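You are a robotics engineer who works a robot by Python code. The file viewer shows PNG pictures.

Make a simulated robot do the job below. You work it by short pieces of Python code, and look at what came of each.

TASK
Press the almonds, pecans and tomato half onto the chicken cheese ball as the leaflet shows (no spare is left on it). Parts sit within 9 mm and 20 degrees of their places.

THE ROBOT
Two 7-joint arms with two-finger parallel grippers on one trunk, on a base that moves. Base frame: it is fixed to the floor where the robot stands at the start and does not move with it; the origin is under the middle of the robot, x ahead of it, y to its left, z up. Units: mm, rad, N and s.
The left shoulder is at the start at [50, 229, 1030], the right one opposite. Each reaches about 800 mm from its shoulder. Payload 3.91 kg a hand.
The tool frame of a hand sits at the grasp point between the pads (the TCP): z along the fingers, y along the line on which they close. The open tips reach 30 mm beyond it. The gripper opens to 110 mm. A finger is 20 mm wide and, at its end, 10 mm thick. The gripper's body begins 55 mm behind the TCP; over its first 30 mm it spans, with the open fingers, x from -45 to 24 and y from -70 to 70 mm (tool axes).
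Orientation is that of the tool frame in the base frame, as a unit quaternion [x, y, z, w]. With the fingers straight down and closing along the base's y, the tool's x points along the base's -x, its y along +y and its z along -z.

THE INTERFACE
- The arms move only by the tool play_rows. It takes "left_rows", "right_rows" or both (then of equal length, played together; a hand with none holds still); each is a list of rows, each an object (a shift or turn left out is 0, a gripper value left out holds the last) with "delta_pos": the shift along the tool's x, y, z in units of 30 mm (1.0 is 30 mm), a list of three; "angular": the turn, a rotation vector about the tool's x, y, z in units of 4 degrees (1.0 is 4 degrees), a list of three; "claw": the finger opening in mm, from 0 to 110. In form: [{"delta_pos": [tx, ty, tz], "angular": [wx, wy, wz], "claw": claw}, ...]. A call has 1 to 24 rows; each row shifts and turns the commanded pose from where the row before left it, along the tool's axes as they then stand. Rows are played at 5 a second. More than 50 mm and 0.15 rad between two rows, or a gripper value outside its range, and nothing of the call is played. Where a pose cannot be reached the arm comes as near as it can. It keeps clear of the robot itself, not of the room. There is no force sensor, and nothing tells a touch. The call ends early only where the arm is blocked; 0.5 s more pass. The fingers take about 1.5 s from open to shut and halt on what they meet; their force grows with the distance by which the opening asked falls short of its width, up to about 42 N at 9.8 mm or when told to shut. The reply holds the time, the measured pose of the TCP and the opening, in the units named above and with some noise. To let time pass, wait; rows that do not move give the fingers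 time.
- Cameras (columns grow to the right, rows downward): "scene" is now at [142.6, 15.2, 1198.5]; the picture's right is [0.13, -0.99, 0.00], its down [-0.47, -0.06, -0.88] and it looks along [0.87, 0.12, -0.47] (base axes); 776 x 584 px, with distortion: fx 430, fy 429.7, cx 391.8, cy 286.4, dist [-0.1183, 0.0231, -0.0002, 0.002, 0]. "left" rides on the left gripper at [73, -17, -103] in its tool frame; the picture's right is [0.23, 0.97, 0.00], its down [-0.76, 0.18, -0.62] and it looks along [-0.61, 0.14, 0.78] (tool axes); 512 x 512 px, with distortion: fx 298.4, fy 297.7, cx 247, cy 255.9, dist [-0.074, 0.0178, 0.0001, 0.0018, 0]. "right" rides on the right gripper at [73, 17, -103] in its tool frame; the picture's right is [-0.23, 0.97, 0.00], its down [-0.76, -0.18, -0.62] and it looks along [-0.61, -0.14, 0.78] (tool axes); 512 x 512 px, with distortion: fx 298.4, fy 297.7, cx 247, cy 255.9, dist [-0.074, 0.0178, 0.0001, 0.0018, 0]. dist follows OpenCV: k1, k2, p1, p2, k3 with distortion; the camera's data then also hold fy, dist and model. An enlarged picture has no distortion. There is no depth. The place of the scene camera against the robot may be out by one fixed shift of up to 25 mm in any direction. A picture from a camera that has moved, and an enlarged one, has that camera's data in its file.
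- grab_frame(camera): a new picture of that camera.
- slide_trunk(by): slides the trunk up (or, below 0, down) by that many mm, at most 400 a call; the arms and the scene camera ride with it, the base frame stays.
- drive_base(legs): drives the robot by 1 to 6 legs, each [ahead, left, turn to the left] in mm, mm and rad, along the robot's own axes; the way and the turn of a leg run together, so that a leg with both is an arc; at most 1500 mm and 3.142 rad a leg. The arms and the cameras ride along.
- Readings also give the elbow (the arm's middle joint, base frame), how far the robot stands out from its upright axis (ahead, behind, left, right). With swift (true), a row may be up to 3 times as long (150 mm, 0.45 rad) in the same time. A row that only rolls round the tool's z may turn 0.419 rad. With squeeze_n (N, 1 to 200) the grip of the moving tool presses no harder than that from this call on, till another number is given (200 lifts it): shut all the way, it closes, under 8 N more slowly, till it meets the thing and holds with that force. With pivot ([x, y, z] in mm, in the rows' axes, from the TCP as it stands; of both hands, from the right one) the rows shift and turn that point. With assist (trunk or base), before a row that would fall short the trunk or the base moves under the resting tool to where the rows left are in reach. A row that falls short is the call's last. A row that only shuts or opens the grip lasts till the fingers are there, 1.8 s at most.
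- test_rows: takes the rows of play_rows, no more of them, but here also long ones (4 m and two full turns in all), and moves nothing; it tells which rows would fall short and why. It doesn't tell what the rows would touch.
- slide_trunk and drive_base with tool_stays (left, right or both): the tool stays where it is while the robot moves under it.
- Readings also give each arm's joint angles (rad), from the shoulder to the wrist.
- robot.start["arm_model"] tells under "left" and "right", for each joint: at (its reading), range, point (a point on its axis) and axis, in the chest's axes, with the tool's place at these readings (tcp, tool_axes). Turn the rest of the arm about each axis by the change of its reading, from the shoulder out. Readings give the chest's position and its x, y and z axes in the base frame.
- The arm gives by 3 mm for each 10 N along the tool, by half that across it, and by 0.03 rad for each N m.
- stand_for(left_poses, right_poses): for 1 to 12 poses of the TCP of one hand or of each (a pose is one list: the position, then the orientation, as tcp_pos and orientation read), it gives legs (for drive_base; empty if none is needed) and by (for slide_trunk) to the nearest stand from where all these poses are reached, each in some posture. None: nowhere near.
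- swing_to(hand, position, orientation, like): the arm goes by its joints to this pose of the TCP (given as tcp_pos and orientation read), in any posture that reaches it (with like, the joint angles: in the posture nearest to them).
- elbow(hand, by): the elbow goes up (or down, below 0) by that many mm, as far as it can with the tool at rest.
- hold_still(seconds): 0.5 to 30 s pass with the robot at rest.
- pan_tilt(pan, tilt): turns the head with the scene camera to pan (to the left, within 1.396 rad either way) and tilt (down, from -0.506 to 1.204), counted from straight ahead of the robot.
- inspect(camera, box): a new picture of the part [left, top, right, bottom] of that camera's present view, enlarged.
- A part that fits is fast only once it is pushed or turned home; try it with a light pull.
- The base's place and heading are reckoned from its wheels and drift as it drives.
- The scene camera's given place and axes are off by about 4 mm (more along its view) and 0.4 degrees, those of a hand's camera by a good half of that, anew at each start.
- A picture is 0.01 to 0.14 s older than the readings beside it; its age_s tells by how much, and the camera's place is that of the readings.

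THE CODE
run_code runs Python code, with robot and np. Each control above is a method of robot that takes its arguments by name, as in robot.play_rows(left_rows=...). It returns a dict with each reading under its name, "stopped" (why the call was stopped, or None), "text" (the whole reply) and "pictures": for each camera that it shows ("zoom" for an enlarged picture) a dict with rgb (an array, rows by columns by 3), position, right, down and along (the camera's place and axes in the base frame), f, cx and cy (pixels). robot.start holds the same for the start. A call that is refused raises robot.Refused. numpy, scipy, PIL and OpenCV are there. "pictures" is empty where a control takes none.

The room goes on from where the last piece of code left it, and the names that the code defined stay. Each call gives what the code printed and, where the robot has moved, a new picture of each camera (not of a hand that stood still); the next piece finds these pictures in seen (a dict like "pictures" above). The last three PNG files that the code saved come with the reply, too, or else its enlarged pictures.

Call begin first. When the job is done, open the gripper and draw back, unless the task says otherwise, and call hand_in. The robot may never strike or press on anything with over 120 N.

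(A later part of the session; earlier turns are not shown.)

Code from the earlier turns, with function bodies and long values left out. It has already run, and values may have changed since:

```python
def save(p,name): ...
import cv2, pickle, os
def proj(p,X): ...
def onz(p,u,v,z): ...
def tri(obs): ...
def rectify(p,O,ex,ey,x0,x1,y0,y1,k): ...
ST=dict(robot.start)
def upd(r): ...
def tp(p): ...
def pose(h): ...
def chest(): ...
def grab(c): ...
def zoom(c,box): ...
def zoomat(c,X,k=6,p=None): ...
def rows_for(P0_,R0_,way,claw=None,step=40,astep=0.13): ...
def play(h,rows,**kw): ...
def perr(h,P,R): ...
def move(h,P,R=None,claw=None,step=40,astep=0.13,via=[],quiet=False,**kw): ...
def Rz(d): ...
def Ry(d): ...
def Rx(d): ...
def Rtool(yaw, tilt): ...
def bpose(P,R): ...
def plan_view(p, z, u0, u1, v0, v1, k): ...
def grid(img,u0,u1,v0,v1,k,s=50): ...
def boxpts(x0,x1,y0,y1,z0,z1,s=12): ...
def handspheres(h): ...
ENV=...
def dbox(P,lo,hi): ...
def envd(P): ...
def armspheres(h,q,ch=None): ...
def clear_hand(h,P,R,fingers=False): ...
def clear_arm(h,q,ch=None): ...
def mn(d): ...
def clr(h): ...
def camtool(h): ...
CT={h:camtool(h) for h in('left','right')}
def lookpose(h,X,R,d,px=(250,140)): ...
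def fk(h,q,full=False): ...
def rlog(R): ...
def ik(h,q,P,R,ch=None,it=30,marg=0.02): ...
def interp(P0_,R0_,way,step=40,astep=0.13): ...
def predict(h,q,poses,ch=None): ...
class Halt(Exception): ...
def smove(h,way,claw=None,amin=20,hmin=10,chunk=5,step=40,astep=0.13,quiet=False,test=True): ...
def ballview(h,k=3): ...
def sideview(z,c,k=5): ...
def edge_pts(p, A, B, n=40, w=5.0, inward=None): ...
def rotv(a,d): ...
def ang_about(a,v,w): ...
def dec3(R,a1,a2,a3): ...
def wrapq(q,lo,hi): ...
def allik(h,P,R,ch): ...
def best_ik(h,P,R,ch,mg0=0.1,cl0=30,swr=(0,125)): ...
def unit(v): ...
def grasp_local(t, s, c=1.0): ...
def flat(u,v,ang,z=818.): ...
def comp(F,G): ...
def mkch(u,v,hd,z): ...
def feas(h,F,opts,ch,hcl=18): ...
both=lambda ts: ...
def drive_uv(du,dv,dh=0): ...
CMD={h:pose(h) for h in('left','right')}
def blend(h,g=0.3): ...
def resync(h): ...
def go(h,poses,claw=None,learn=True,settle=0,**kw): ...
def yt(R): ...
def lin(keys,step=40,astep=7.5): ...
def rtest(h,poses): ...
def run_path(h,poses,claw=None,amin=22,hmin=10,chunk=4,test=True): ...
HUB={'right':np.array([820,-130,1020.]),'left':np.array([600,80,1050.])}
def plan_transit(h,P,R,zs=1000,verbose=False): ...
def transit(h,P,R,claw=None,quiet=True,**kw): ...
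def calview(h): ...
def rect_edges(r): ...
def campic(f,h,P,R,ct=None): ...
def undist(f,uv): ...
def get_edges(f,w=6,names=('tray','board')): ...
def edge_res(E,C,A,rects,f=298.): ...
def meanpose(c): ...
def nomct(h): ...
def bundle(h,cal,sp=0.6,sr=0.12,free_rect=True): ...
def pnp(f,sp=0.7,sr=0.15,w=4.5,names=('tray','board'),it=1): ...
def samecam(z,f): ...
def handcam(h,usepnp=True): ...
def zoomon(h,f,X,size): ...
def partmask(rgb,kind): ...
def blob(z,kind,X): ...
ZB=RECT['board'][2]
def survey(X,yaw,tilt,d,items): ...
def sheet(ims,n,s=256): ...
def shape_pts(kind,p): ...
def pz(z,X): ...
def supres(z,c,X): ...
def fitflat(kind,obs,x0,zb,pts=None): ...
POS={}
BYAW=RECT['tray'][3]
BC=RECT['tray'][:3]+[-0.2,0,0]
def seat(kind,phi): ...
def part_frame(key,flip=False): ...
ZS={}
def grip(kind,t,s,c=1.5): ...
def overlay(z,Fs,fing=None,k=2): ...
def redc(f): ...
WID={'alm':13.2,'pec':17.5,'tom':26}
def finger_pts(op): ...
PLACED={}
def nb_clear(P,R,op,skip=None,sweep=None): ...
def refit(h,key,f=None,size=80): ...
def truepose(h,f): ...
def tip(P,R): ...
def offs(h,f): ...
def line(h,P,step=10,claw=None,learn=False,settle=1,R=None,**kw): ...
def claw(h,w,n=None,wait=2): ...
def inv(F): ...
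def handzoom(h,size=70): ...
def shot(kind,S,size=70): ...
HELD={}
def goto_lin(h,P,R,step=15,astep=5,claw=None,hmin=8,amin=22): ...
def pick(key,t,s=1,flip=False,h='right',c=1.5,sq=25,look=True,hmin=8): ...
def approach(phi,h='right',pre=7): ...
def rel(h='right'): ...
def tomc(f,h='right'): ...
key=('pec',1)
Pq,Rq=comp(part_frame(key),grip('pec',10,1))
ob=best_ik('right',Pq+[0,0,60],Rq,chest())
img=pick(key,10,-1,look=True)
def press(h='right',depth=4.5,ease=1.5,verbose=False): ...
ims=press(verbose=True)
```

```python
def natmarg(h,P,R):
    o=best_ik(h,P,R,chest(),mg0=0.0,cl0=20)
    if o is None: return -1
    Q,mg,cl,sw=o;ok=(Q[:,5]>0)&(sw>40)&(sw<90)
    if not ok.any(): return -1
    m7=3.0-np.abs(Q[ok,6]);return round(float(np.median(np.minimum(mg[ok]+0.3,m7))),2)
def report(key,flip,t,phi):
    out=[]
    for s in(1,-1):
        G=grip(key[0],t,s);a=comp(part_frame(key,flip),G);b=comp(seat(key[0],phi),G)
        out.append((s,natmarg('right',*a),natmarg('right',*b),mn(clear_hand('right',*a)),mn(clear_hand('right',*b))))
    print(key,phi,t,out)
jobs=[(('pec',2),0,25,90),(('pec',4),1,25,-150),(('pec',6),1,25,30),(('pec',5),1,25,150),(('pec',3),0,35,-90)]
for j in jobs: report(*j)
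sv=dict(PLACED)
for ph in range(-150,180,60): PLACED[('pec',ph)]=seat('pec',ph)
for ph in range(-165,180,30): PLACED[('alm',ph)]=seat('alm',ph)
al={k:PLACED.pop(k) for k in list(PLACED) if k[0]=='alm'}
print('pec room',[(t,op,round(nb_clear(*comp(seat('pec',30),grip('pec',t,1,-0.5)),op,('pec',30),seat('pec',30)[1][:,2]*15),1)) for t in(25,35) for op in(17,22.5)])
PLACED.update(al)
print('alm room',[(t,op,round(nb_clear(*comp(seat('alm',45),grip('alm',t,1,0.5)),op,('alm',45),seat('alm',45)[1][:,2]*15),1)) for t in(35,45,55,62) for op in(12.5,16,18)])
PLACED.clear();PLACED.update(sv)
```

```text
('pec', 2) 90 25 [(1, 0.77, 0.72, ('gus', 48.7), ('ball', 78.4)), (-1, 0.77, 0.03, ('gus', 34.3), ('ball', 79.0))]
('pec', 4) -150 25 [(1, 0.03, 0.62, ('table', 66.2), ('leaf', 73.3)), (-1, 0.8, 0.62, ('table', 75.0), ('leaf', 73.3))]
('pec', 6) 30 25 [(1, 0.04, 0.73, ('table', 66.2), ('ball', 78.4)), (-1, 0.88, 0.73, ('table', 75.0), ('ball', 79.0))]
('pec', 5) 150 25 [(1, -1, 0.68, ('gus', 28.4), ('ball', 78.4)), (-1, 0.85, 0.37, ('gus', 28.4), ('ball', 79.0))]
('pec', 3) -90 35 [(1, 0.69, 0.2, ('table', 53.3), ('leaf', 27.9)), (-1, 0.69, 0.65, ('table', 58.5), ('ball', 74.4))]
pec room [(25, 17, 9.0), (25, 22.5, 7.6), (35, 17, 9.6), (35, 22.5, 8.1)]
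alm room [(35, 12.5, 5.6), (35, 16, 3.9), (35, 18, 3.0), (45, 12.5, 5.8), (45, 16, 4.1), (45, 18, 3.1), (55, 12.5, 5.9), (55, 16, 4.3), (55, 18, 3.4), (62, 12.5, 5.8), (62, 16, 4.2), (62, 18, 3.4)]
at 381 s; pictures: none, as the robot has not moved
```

```python
def job(key,flip,t,s,phi,h='right',**kw):
    i0=pick(key,t,s,flip,h=h,**kw);save(i0,'a.png');approach(phi,h);return [i0]+press(h)
ims=job(('pec',2),0,25,1,90);save(sheet(ims,3,300),'a.png')
ims+=job(('pec',6),1,25,-1,30);save(sheet(ims,6,256),'a.png')
```

```text
('pec', 2) refit [-1.45 -0.03 -0.14] 0.25 pnp [ 0.03 -0.49 -0.27]
picked ('pec', 2) err [ 0.7  -1.36  0.85] open 15.9 15.9 nb 35.9 dG [0.61 0.   0.85] ('arm', ('gus', 40.9), 'hand', ('gus', 47.7))
pressed ('pec', 2) 90 contact [-0.1  0.6 -0.3] full [-0.2  0.6 -0.3] released [ 0.2  0.7 -1.6] w 15.9 ('arm', ('leaf', 47.9), 'hand', ('ball', 96.8))
('pec', 6) refit [-0.05  0.05 -0.13] 0.12 pnp [ 0.21 -0.64  0.09]
picked ('pec', 6) err [0.72 0.07 0.06] open 16.0 16.0 nb 27.2 dG [-0.65  0.    0.01] ('arm', ('leaf', 77.8), 'hand', ('gus', 99.9))
pressed ('pec', 6) 30 contact [-0.5  0.2 -0. ] full [-0.5  0.3 -0.1] released [-0.2  0.5 -2.1] w 16.0 ('arm', ('leaf', 50.5), 'hand', ('ball', 96.3))
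at 446 s; pictures: scene, right, a.png
```

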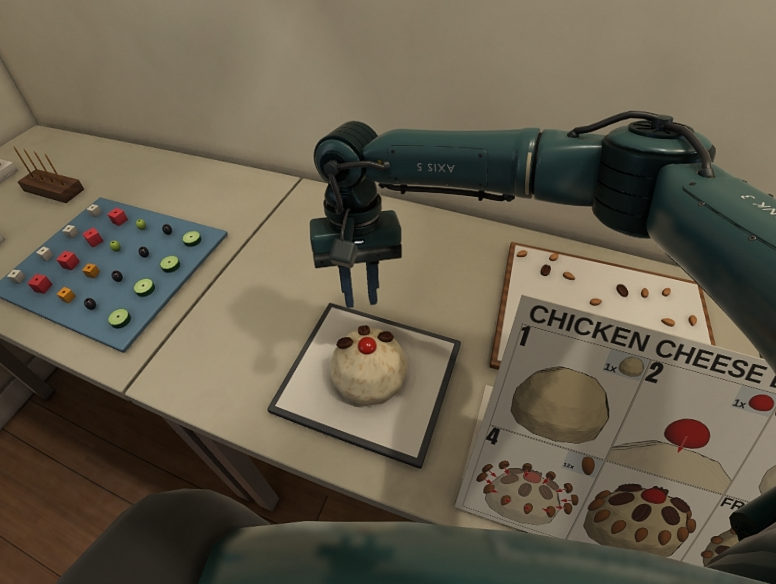

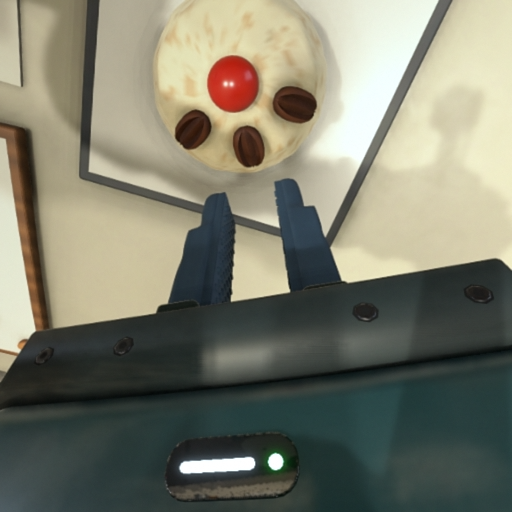

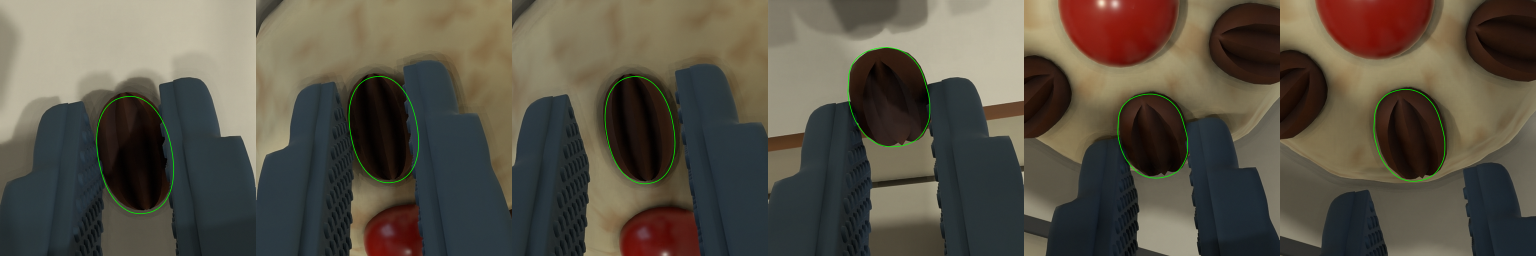

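```python
LV=[]
for X,yaw,tilt,d in [((690,-260,1040),-115,12,300),((690,-260,1030),-170,8,290)]:
    R=Rtool(yaw,tilt);P=lookpose('right',X,R,d,px=(250,150))
    try:
        transit('right',P,R,claw=110,quiet=False);go('right',[CMD['right']],settle=1);LV.append(handcam('right'))
    except Halt as e: print('HALT',e)
def drawleaf(f,k=1.5):
    img=cv2.resize(f['rgb'],None,fx=k,fy=k,interpolation=cv2.INTER_CUBIC);O=ENV['leafO'];T=ENV['leafT'].copy();T[1]=O[1]
    segs=[(O,T),(T,T+[0,-420,0]),(O+[190,-68,0],O+[190,-68,232]),(O+[190,-68,232],O+[135,-68,232]),(O,O+[190,0,0])]
    for a,b in segs:
        X=a+(b-a)*np.linspace(0,1,30)[:,None];Q=X-f['position'];ok=(Q@f['along'])>0.62*np.linalg.norm(Q,axis=1)
        if ok.sum()>1: cv2.polylines(img,[(proj(f,X[ok])*k).astype(np.int32)],False,(255,0,0),1)
    return img
save(np.hstack([drawleaf(f)[:520] for f in LV]),'a.png')
```

```text
at [ 721.16 -206.93 1211.77] [-115.   12.] q [2.009, 0.915, -1.728, 1.883, -1.15, 1.855, 0.552] minarm 128.9
at [ 735.7  -257.47 1197.08] [-170.    8.] q [2.068, 1.189, -1.792, 1.995, -1.168, 1.742, 1.353] minarm 187.9
at 455 s; pictures: scene, right, a.png
```

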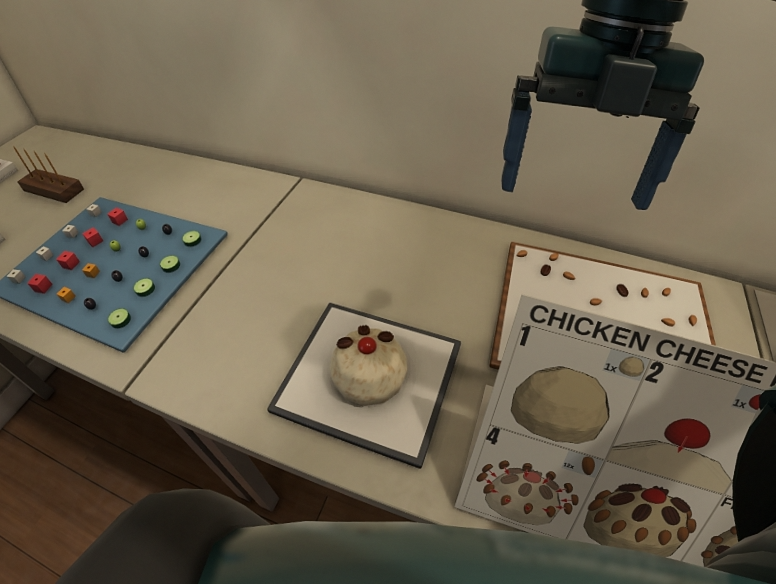

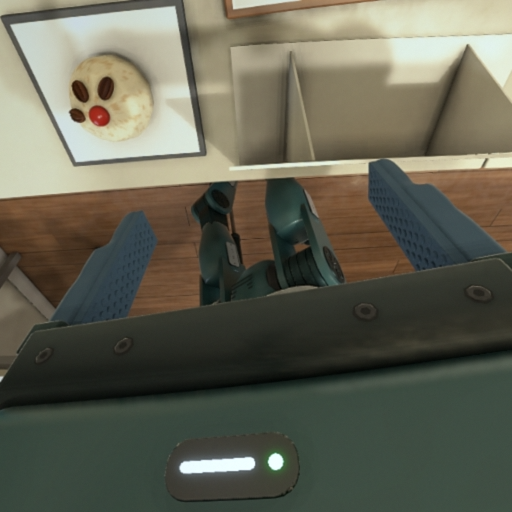

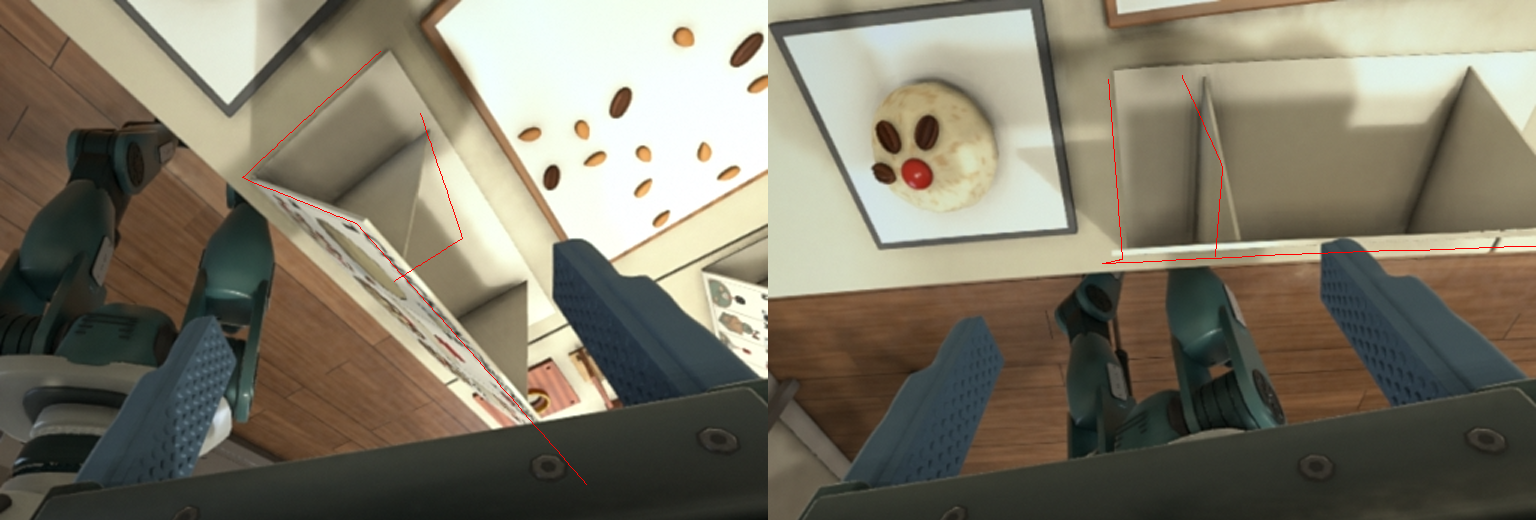

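```python
print(tri([(LV[0],362/1.5,220/1.5),(LV[1],344/1.5,254/1.5)]),tri([(LV[0],429/1.5,130/1.5),(LV[1],436/1.5,76/1.5)]),tri([(LV[0],388/1.5,49/1.5),(LV[1],346/1.5,72/1.5)]))
ENV['leafO']=np.array([538.,-239.,806.]);ENV['leafT']=np.array([693.,-239,1072.])
def envd(P):
    O=ENV['leafO'];e=ENV['leafT']-O;L=np.linalg.norm(e);e=e/L;n=np.array([e[2],0,-e[0]])
    Q=P-O;q=np.stack([Q@e,Q[:,1],Q@n],1);d={}
    d['leaf']=dbox(q,np.array([0,-425,-2.]),np.array([L,0,8.]))
    g=dbox(P,np.array([O[0],O[1]-335,800]),np.array([O[0]+192,O[1]-75,1050.]))
    d['gus']=np.maximum(np.maximum(g,-q[:,2]),(Q[:,0]-192)*0.985+Q[:,2]*0.174)
    d['mill']=dbox(P,np.array([915,-1150,800])+ENV['sh'],np.array([1120,-692,1120.])+ENV['sh'])
    d['wall']=ENV['wall']-P[:,0]
    d['table']=dbox(P,np.array([515,-2000,770]),np.array([1120,2000,ENV['tz']]))
    d['ball']=np.linalg.norm(P-ENV['ball'],axis=1)-62
    return d
ENV['sh']=np.zeros(3)
ims=job(('pec',4),1,25,-1,-150);save(sheet(ims,3,300),'a.png')
ims+=job(('pec',5),1,25,-1,150);save(sheet(ims,6,256),'a.png')
```

```text
(array([ 692.46, -240.92, 1064.26]), [0.2562484014020284, 0.2562484014020547]) (array([ 725.74, -325.06,  803.35]), [0.1664362680940584, 0.16643626809402365]) (array([ 733.52, -240.78,  799.65]), [0.9331723164039801, 0.9331723164036814])
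('pec', 4) refit [0.06 1.06 1.03] 0.15 pnp [ 0.16 -0.04 -0.13]
picked ('pec', 4) err [ 0.18 -0.83 -0.43] open 16.3 16.3 nb 8.1 dG [ 0.49  0.   -0.37] ('arm', ('gus', 94.8), 'hand', ('table', 104.9))
pressed ('pec', 4) -150 contact [ 0.   0.1 -0.2] full [ 0.   0.1 -0.2] released [-0.1  0.2 -1.5] w 16.0 ('arm', ('leaf', 50.5), 'hand', ('leaf', 71.8))
('pec', 5) refit [0.19 1.05 1.57] 0.19 pnp [ 0.62  0.06 -0.49]
picked ('pec', 5) err [ 0.04 -0.42 -0.35] open 16.6 16.6 nb 12.2 dG [ 0.38  0.   -0.35] ('arm', ('gus', 64.3), 'hand', ('gus', 46.5))
pressed ('pec', 5) 150 contact [ 0.4  0.3 -0.7] full [ 0.4  0.2 -0.7] released [ 1.4 -0.2 -2.2] w 16.6 ('arm', ('leaf', 71.0), 'hand', ('ball', 95.1))
at 512 s; pictures: scene, right, a.png
```

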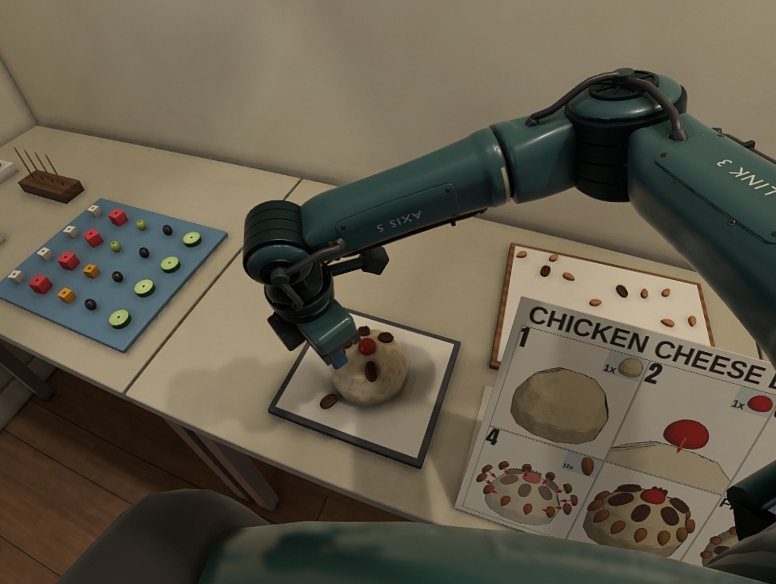

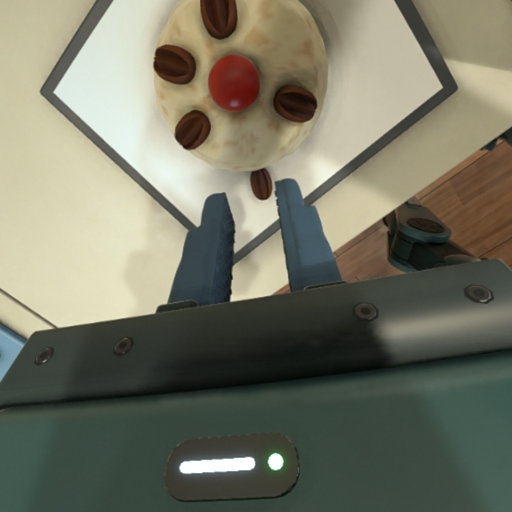

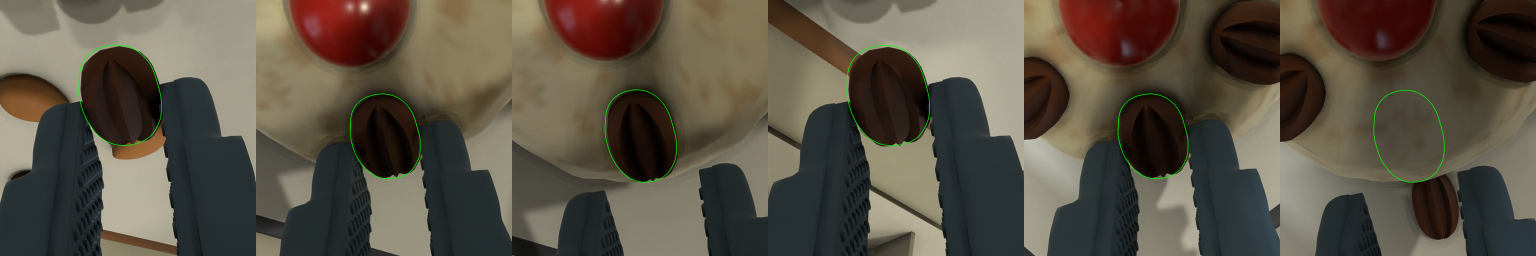

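```python
del PLACED[('pec',150)]
def press(h='right',force=13,verbose=False):
    Hd=HELD[h];P,R,n,o,S=[Hd[k] for k in('P','R','n','o','S')];kind=Hd['key'][0];zt=R[:,2]
    cv=0.3*(n@zt)*zt+0.15*(n-(n@zt)*zt);cn=cv@n      # mm per N
    line(h,P+o+n*4.5,2.5,settle=2);e,f=rel(h);o=o-S[1]@((e-[0,0,4.5])*[0.7,0.7,0]);Hd['o']=o;bias=e[2]-4.5
    d=4.5;log=[];prev=None
    while d>-8:
        d-=1.0 if d<3.1 else 1.5;line(h,P+o+n*d,2,settle=2);e,f=rel(h);log.append((d,*[float(x) for x in np.round(e,1)]))
        if e[2]-bias-d>0.9 and prev is not None and prev-e[2]<0.45: break
        prev=e[2]
    dc=e[2]-bias
    if abs(e[2])>4: raise Halt(f'contact at {e} {log}')
    line(h,P+o+n*dc-cv*max(force,(dc-d+0.3)/cn),1.2,settle=6);e2,f=rel(h)
    im1=overlay(zoomon(h,f,S[0],70),[(kind,S,(0,255,0))],k=1)
    w=ST[h+'_opening'];claw(h,Hd.get('rel',WID[kind]+5),wait=2);e3,f=rel(h)
    line(h,P+o+n*(dc+5),2,settle=0);line(h,P+o+n*(dc+14)+[0,0,4],4,settle=1)
    f=handcam(h);z=zoomon(h,f,S[0],70);im2=overlay(z,[(kind,S,(0,255,0))],k=1)
    m=partmask(z['rgb'],kind);u=proj(z,(S[0]+n*5))[0].astype(int);stay=float(m[u[1]-15:u[1]+15,u[0]-15:u[0]+15].mean())
    print('pressed',Hd['key'],Hd['phi'],'contact',e.round(1),'full',e2.round(1),'released',e3.round(1),'w',w,'stay',round(stay,2),clr(h))
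    if verbose: print(log)
    Sx=(S[0]+S[1]@e2,S[1]);PLACED[(kind,Hd['phi'])]=Sx;del HELD[h]
    line(h,P+o+n*(dc+22)+[0,0,25],10,settle=0)
    global LAST;LAST=dict(stay=stay,z=z,S=S)
    return [im1,im2]
key=('pec',5);ZS[key]=BC[2];f=handcam('right');X=onz(f,261,184,BC[2]+4);POS[key]=np.array([X[0],X[1],-30])
z,x,r=refit('right',key,f);print(x,r,np.hypot(*(x[:2]-BC[:2])),np.degrees(np.arctan2(*(x[:2]-BC[:2])[::-1])));POS[key]=x
for t in(10,15,20): report(key,0,t,150)
save(overlay(z,[('pec',part_frame(key),(0,255,0))],k=1),'a.png')
```

```text
[619.11 -27.48 -29.7 ] 0.40857740694901773 75.93590989263285 150.08643464972712
('pec', 5) 150 10 [(1, 0.32, 0.67, ('ball', 35.8), ('ball', 83.9)), (-1, 0.63, 0.25, ('ball', 26.7), ('ball', 83.9))]
('pec', 5) 150 15 [(1, 0.28, 0.67, ('ball', 40.4), ('ball', 82.3)), (-1, 0.62, 0.28, ('ball', 32.3), ('ball', 82.6))]
('pec', 5) 150 20 [(1, 0.25, 0.68, ('ball', 45.4), ('ball', 80.6)), (-1, 0.61, 0.32, ('ball', 38.2), ('ball', 80.9))]
at 512 s; pictures: a.png
```

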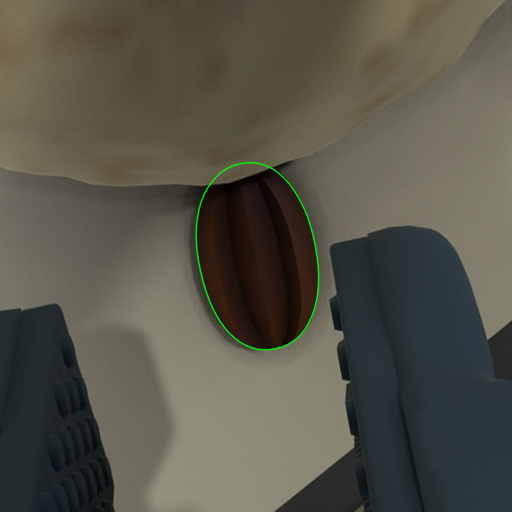

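```python
i0=pick(key,10,-1);ZS.pop(key);save(i0,'a.png');approach(150);ims=[i0]+press(verbose=True);save(sheet(ims,3,300),'a.png')
```

```text
('pec', 5) refit [0.5  0.4  0.41] 0.32 pnp [-0.52  0.58  0.09]
picked ('pec', 5) err [-0.53 -0.75  0.82] open 15.8 15.8 nb 41.1 dG [-0.13  0.    0.47] ('arm', ('leaf', 60.9), 'hand', ('ball', 55.5))
pressed ('pec', 5) 150 contact [-0.3  0.4  0.1] full [-0.5  0.3  0.1] released [-0.1  0.7 -3.1] w 15.8 stay 1.0 ('arm', ('leaf', 59.4), 'hand', ('ball', 100.9))
[(3.0, 0.3, -0.2, 3.6), (2.0, -0.3, 0.5, 3.2), (1.0, 0.2, 0.4, 1.8), (0.0, -0.2, 1.0, 1.4), (-1.0, -0.3, 0.4, 0.2), (-2.0, -0.4, 0.4, 0.2), (-3.0, -0.3, 0.4, 0.1)]
at 550 s; pictures: scene, right, a.png
```

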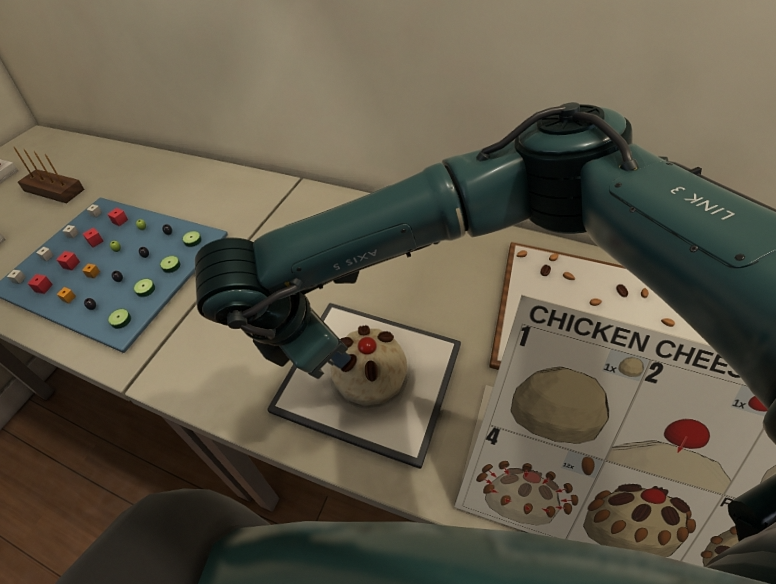

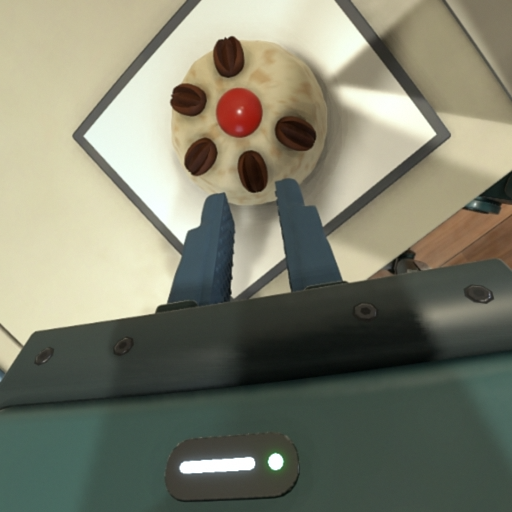

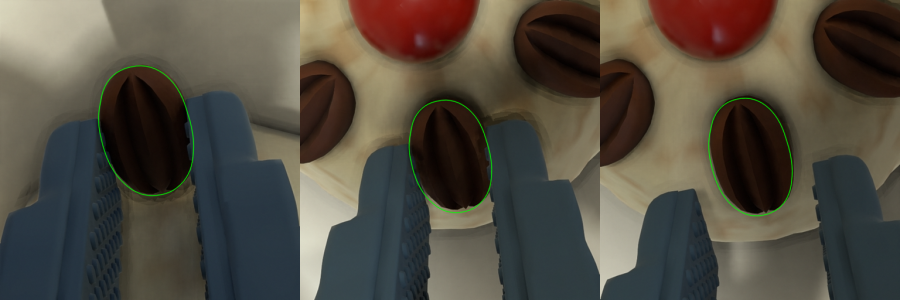

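```python
ims=job(('pec',3),0,35,-1,-90);save(sheet(ims,3,300),'a.png')
```

```text
('pec', 3) refit [-0.39  0.16  0.1 ] 0.15 pnp [-0.11 -0.44 -0.32]
picked ('pec', 3) err [ 0.21 -0.47  0.82] open 15.7 15.7 nb 9.4 dG [0.33 0.   0.78] ('arm', ('gus', 81.0), 'hand', ('table', 91.8))
pressed ('pec', 3) -90 contact [-0.1  0.1  0.3] full [-0.1  0.1  0.3] released [-0.2 -0.5 -3.1] w 15.6 stay 1.0 ('arm', ('leaf', 44.1), 'hand', ('leaf', 76.7))
at 583 s; pictures: scene, right, a.png
```

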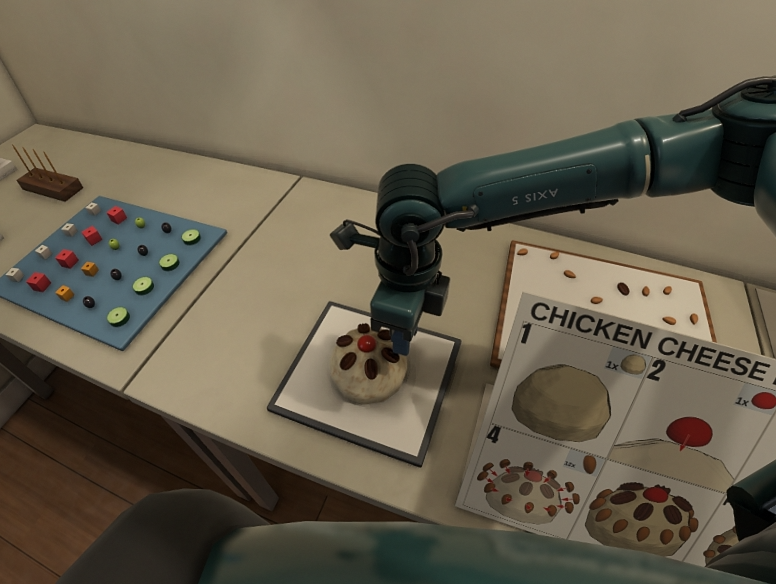

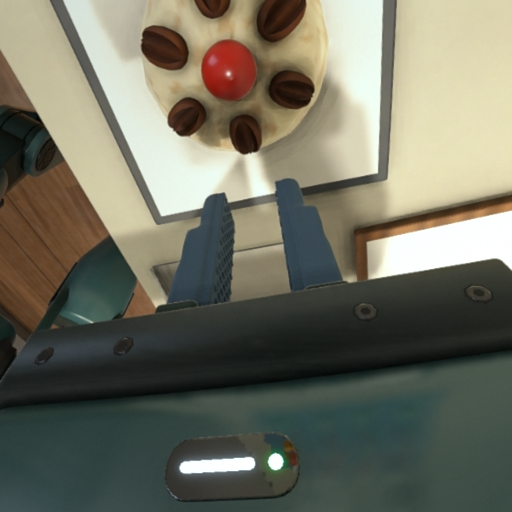

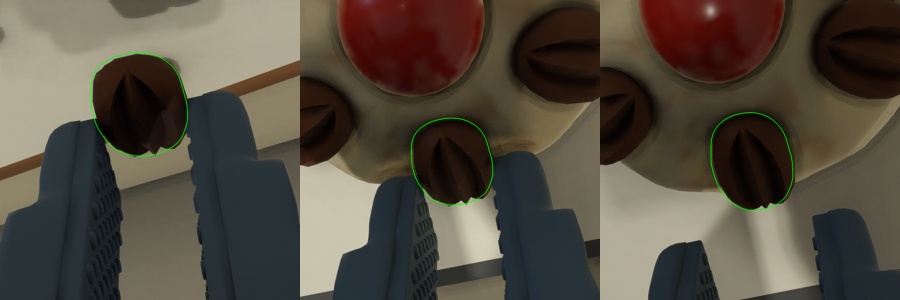

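```python
transit('right',[820,-150,1060],Rtool(-90,0),quiet=False)
resync('left');HUB['left']=np.array([480,120,1100.])
CT['left']=(np.array([73,-17,-103.]),CT['left'][1])
TOP=BC+[0,0,78]
R=Rtool(-30,60);P=lookpose('left',TOP,R,215,px=(250,150));print(P,clear_hand('left',P,R,True))
transit('left',P,R,quiet=False,zs=1050)
f=calview('left');z=zoomat('left',TOP,k=5,p=f);side0=z
save(cv2.resize(z['rgb'][::-1,::-1],None,fx=1.8,fy=1.8,interpolation=cv2.INTER_CUBIC),'a.png')
```

```text
at [ 819.43 -149.82 1060.21] [-90.  -0.] q [1.627, 0.867, -1.728, 1.613, -1.538, 1.454, -0.127] minarm 148.3
[611.26 -24.53 945.03] {'leaf': 179.9411987187095, 'gus': 253.34319861128074, 'mill': 695.3361859040916, 'wall': 485.91385382468525, 'table': 101.91702796752897, 'ball': 49.396677737392324}
at [610.78 -24.53 944.9 ] [-30.  60.] q [0.768, 0.597, -1.365, 1.805, 0.983, -0.415, -0.122] minarm 192.9
at 588 s; pictures: scene, right, left, a.png
```

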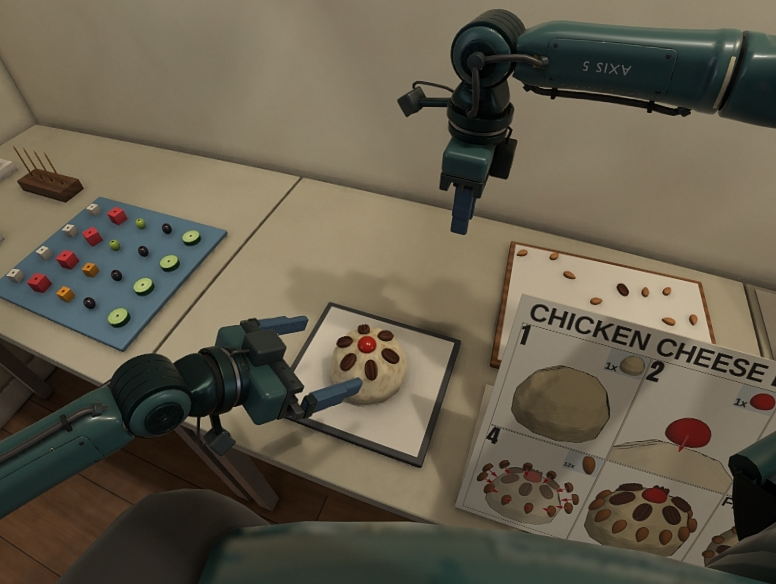

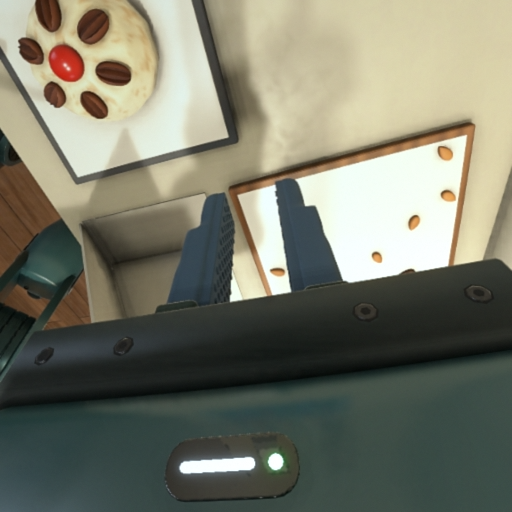

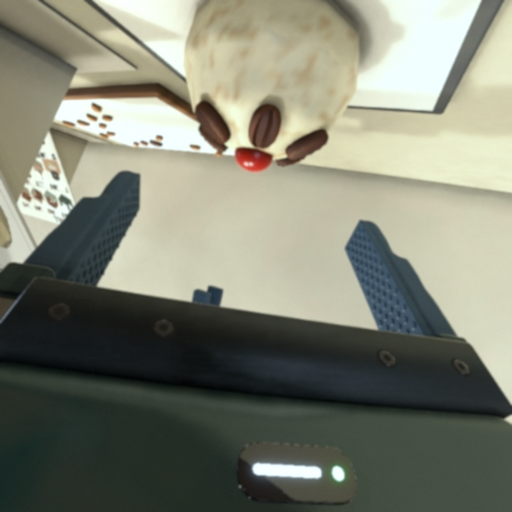

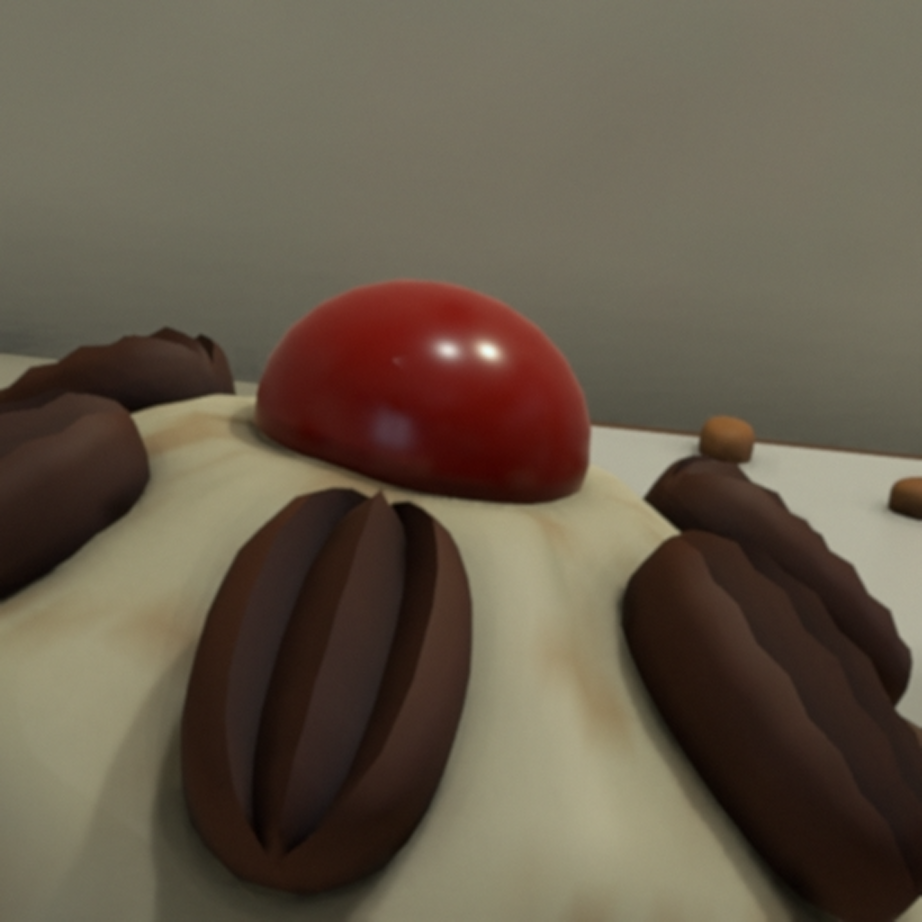

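```python
R=Rtool(-30,62);P=lookpose('left',TOP,R,300,px=(250,150));goto_lin('left',P,R,step=25)
def sidez(size=60,X=None):
    f=campic(grab('left'),'left',*CMD['left']);z=zoomon('left',f,TOP if X is None else X,size);return cv2.warpAffine(z['rgb'],cv2.getRotationMatrix2D((256,256),193,1),(512,512))
s_before=sidez()
key=('tom',1);G=grip('tom',0,1,1.8);S=seat('tom',150);P,R=comp(S,G);n=S[1][:,2]
print('room',nb_clear(P,R,33,key,[0,0,15]),nb_clear(P-[0,0,2],R,31,key))
transit('right',P+n*55,R,claw=48);line('right',P+n*26,10,learn=True,settle=2);f=handcam('right');x,r=tomc(f);print(x,r,BC)
S=(np.r_[x[:2],S[0][2]],S[1]);P,R=comp(S,G);o=offs('right',f)
line('right',P+o+n*12,5,claw=32,settle=4);line('right',P+o+n*3,3,settle=2);f=handcam('right');o=(o+offs('right',f))/2;line('right',P+o,2,settle=2)
f=handcam('right');print((tip(*truepose('right',f))-tip(P,R))@S[1])
print(claw('right',0,25,wait=3));f=handcam('right');T=truepose('right',f);Gt=comp(inv(S),T);Gt=(np.array([Gt[0][0],0,Gt[0][2]]),G[1]);print(Gt[0]-G[0])
line('right',P+o+n*5,2,settle=2);s_held=sidez()
S0=seat('tom',150);St=(S0[0]+n*0.9,S0[1]@Rx(4.0));P,R=comp(St,Gt);line('right',P+o+n*7,2,R=R,settle=2)
f=handcam('right');HELD['right']=dict(key=key,G=Gt,S=S0,P=P,R=R,n=n,o=offs('right',f),phi=1,rel=31)
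s_tilt=sidez()
ims=press(force=10,verbose=True);s_after=sidez()
save(sheet([s_before,s_held,s_tilt,s_after],4,384),'a.png');save(np.hstack([s_before,s_after]),'b.png')
```

```text
room 0.059351167414035705 0.6442043591691224
[685.22 -65.1   25.09] 0.3724523573661572 [684.93 -65.35 812.67]
[0.34 0.26 0.39]
25.1
[0.44 0.   0.42]
pressed ('tom', 1) 1 contact [-0.4  0.1 -0.8] full [-0.3  0.  -0.8] released [-0.4  1.1 -2.6] w 25.1 stay 1.0 ('arm', ('leaf', 69.6), 'hand', ('ball', 102.5))
[(3.0, -0.1, 1.0, 2.9), (2.0, -0.7, 0.3, 1.8), (1.0, -0.0, -0.3, 0.8), (0.0, -0.0, -0.3, -0.4), (-1.0, -0.4, 0.1, -0.8), (-2.0, -0.4, 0.1, -0.8)]
at 611 s; pictures: scene, right, left, a.png, b.png
```

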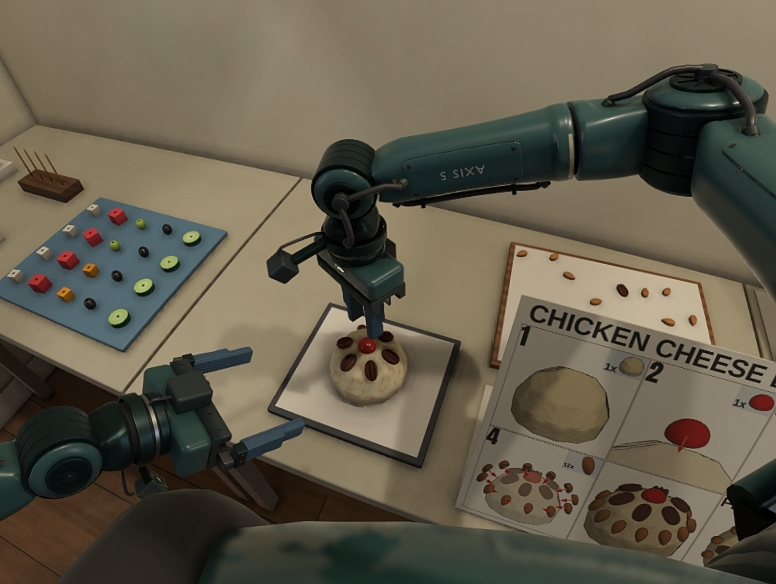

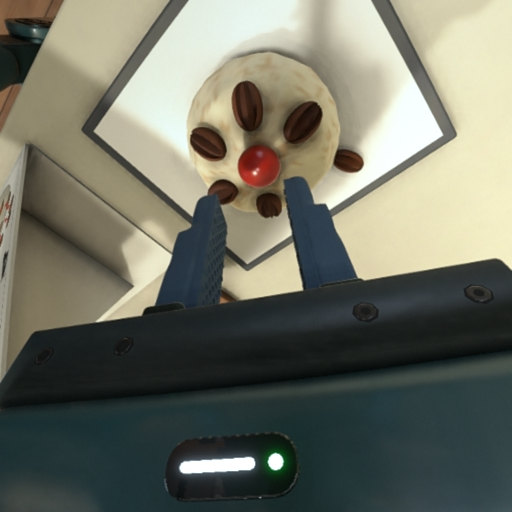

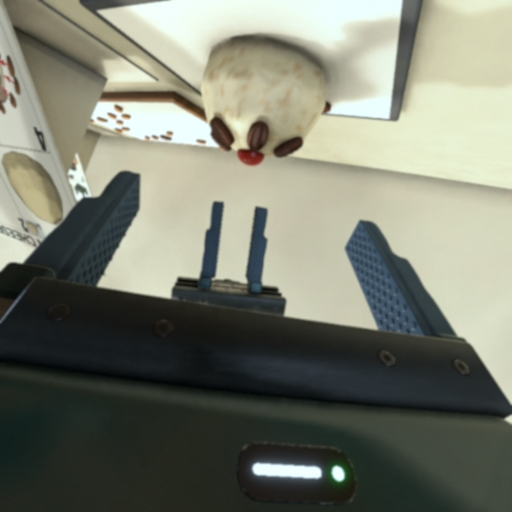

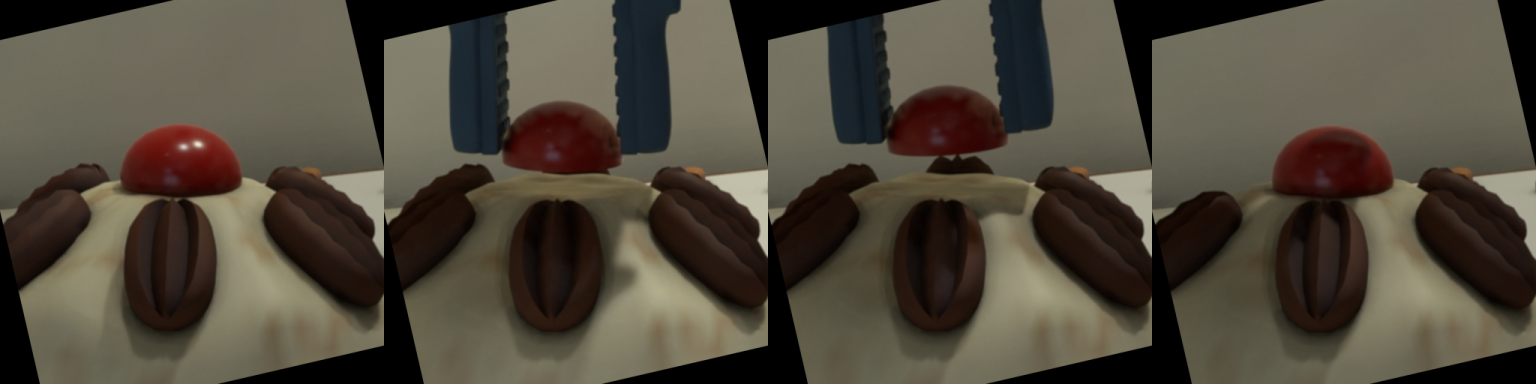

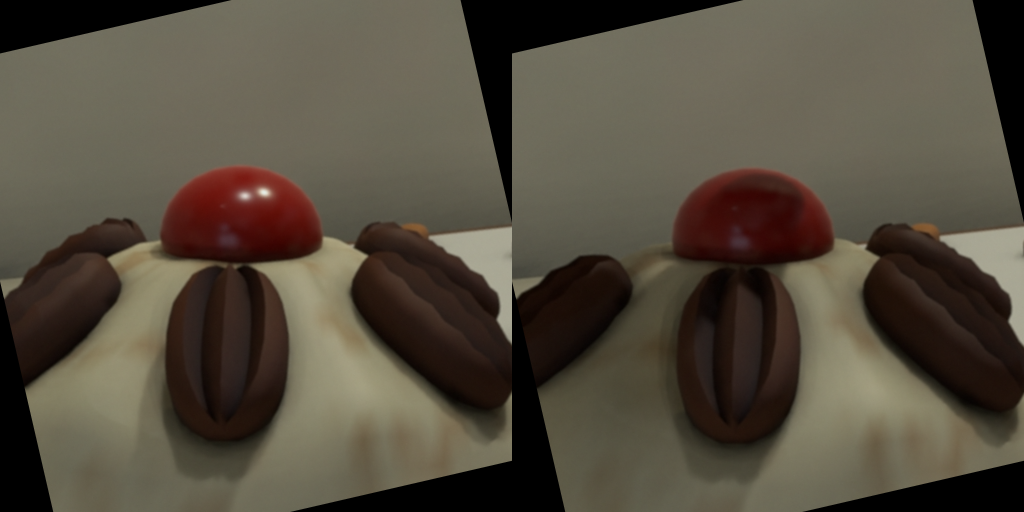

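```python
del PLACED[('pec',30)]
def regrip(key,S,t,s,h='right',c=1.8,op=None,sq=25):
    kind=key[0];G=grip(kind,t,s,c);P,R=comp(S,G);n=S[1][:,2];up=np.array([0,0,1.]);op=op or WID[kind]+6.5
    room=nb_clear(P,R,op,key,n*15)
    if room<2.5: raise Halt(f'room {room}')
    transit(h,P+n*30+up*25,R,claw=op);goto_lin(h,P+n*18,R,step=12);line(h,P+n*12,5,learn=True,settle=2)
    f=handcam(h);o=offs(h,f);line(h,P+o+n*3,3,settle=2);f=handcam(h);o=(o+offs(h,f))/2;line(h,P+o,2,settle=2)
    w=claw(h,0,sq,wait=3);f=handcam(h);Gt=comp(inv(S),truepose(h,f));Gt=(np.array([Gt[0][0],0,Gt[0][2]]),G[1])
    line(h,P+o+n*12,4,settle=1);img=overlay(handzoom(h,60),[(kind,inv(Gt),(0,255,0))],k=1);w2=ST[h+'_opening']
    print('regripped',key,'room',round(room,1),w,w2,Gt[0]-G[0]);PLACED.pop(key,None)
    if not WID[kind]-4<w2<WID[kind]+1.5: save(img,'a.png');raise Halt('grip width')
    HELD[h]=dict(key=key,G=Gt,t=t,s=s,sq=sq,P0=P+o,n0=n);return img
def setdown(key,u,v,ang,z,h='right',hmin=8):
    Hd=HELD[h];kind=key[0];F=flat(u,v,ang,z);P,R=comp(F,Hd['G']);up=np.array([0,0,1.]);op=WID[kind]+7
    room=nb_clear(P,R,op,key,up*15)
    if room<3: raise Halt(f'room {room}')
    transit(h,P+up*55,R);goto_lin(h,P+up*12,R,step=12,hmin=hmin);line(h,P+up*5,4,learn=True,settle=2)
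    f=handcam(h);o=offs(h,f);line(h,P+o+up*1.5,2,settle=1);line(h,P+o-up*0.7,1.2,settle=2)
    claw(h,op,wait=2);line(h,P+o+up*12,4,settle=0);line(h,P+o+up*28,8,claw=48,settle=3)
    POS[key]=np.array([u,v,ang],float);ZS[key]=z;del HELD[h]
    zz,x,r=refit(h,key);print('set down',key,None if x is None else x-POS[key],round(r,2))
    if x is not None and r<0.7: POS[key]=x
    return overlay(zz,[(kind,part_frame(key),(0,255,0))],k=1)
def rise(h='right',d=25):
    Hd=HELD[h];line(h,Hd['P0']+Hd['n0']*25+[0,0,d],10,settle=0)
f=handcam('right');key=('pec',6);ZS[key]=BC[2];X=onz(f,349,160,BC[2]+4);POS[key]=np.array([X[0],X[1],210]);z,x,r=refit('right',key,f);print(x,r)
if r<1: POS[key]=x
ims=[regrip(('pec',-150),PLACED[('pec',-150)],25,-1)];rise()
ims.append(setdown(('pec',4),900,-345,228,ZB));save(sheet(ims,3,300),'a.png')
key=('tom',1);S=(PLACED[key][0],seat('tom',120)[1]);ims.append(regrip(key,S,0,1,op=33))
Hd=HELD['right'];S0=seat('tom',120);P,R=comp(S0,Hd['G']);n=S0[1][:,2];line('right',P+n*7,3,learn=True,settle=2)
f=handcam('right');Hd.update(S=S0,P=P,R=R,n=n,o=offs('right',f),phi=1,rel=31)
room=nb_clear(P-n*2,R,31,key);print('room',room);assert room>2.5
ims+=press(force=20,verbose=True);save(sheet(ims,5,300),'a.png')
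```

```text
[752.97 -25.77 208.99] 0.4494436606043164
regripped ('pec', -150) room 7.7 15.8 15.8 [-0.82  0.   -0.45]
set down ('pec', 4) [-0.33  0.43 -1.66] 0.13
regripped ('tom', 1) room 7.8 23.8 23.9 [ 0.58  0.   -0.78]
room 6.841326546797546
pressed ('tom', 1) 1 contact [ 0.4 -0.2 -1. ] full [ 0.4 -0.2 -1. ] released [ 0.3 -2.3 -1.8] w 23.9 stay 1.0 ('arm', ('leaf', 62.9), 'hand', ('ball', 100.7))
[(3.0, 0.2, -0.0, 3.2), (2.0, 0.1, -0.2, 2.0), (1.0, 0.2, -0.0, 1.0), (0.0, 0.2, 0.0, 1.0), (-1.0, 0.3, -0.2, -0.9), (-2.0, 0.3, -0.2, -0.9), (-3.0, 0.4, -0.2, -1.0)]
at 660 s; pictures: scene, right, a.png
```

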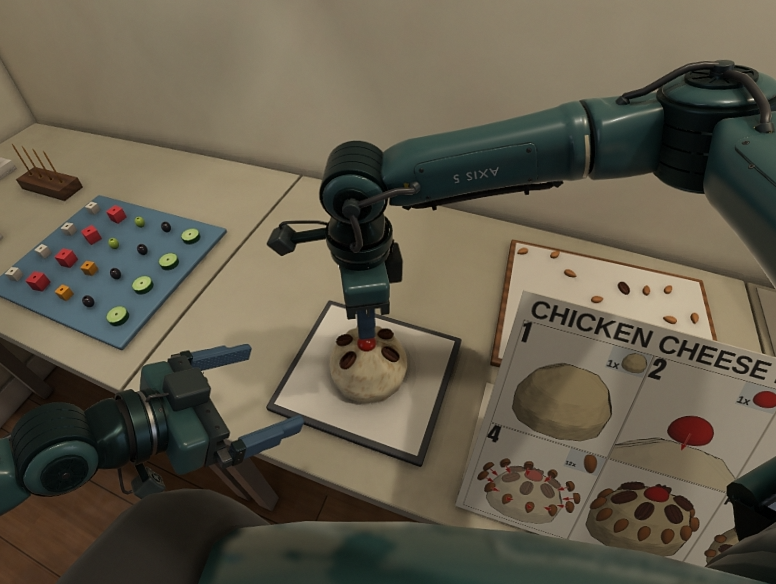

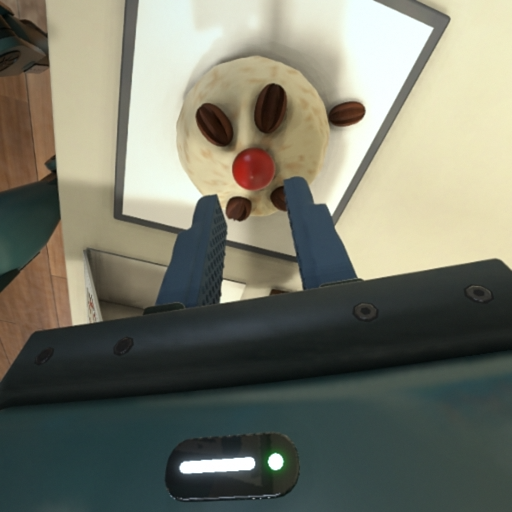

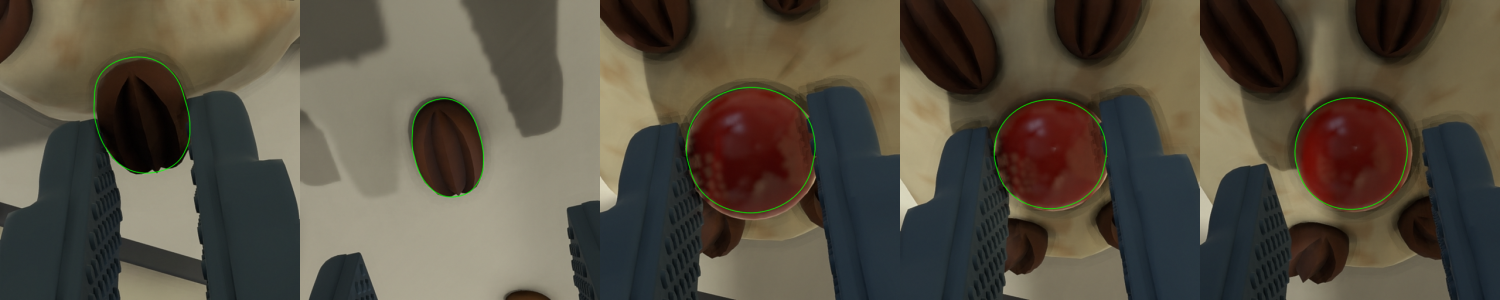

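```python
for k in(4,9,12,14,5):
    out=[]
    for s in(1,-1):
        a=comp(part_frame(('alm',k)),grip('alm',48,s));out.append((s,natmarg('right',*a),mn(clear_hand('right',*a)),round(nb_clear(*a,22,('alm',k),[0,0,15]),1)))
    print(k,out)
def probe(phi,r): return BC+Rz(phi+BYAW)@np.array([r,0,76+3.5+11.5]),Rz(phi+BYAW)@Ry(90)
for phi in(30,-150):
    for s in(1,-1):
        a=comp(probe(phi,10),grip('alm',48,s));print(phi,s,natmarg('right',*a),mn(clear_hand('right',*a)),round(nb_clear(*a,13,('tom',1)),1),round(nb_clear(*a,13),1))
```

```text
4 [(1, 0.55, ('table', 34.5), 35.6), (-1, 0.77, ('table', 25.3), 35.6)]
9 [(1, 0.37, ('table', 34.5), 17.0), (-1, 0.75, ('table', 25.3), 17.0)]
12 [(1, 0.15, ('table', 34.5), 17.7), (-1, 0.64, ('table', 25.3), 17.7)]
14 [(1, 0.38, ('table', 34.5), 26.6), (-1, 0.76, ('table', 25.3), 26.6)]
5 [(1, -1, ('table', 34.5), 11.5), (-1, -1, ('table', 25.3), 11.5)]
30 1 -1 ('ball', 87.4) 7.8 7.8
30 -1 -1 ('ball', 87.0) 7.8 7.8
-150 1 0.43 ('leaf', 62.1) 8.0 8.0
-150 -1 0.43 ('leaf', 62.1) 8.0 8.0
at 660 s; pictures: none, as the robot has not moved
```

```python
claw('left',45)
i0=pick(('alm',4),48,1,c=1.3,sq=22);save(i0,'a.png')
Hd=HELD['right'];S=probe(-150,12.6);P,R=comp(S,Hd['G']);n=S[1][:,2]
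transit('right',P+n*25+[0,0,45],R,quiet=False);goto_lin('right',P+n*8+[0,0,10],R,step=10);line('right',P+n*4,4,learn=True,settle=2)
f=handcam('right');o=offs('right',f);line('right',P+o+n*3,2,settle=2);print(claw('right',0,1,wait=5))
f=handcam('right');print((tip(*truepose('right',f))-tip(P,R))@S[1])
sA=sidez(60);hA=handzoom('right',60)
save(np.hstack([i0,sA,overlay(hA,[('alm',inv(Hd['G']),(0,255,0))],k=1)]),'a.png')
```

```text
('alm', 4) refit [-0.71  1.98  0.29] 0.16 pnp [0.83 0.04 0.53]
picked ('alm', 4) err [-0.34 -0.45  0.28] open 11.6 11.5 nb 34.2 dG [0.16 0.   0.29] ('arm', ('gus', 62.1), 'hand', ('table', 63.9))
at [627.07 -99.08 965.87] [30. 42.] q [1.529, 0.398, -2.192, 2.225, -2.632, 1.548, -0.866] minarm 74.3
12.2
[-0.7  -0.42  3.  ]
at 695 s; pictures: scene, right, left, a.png
```

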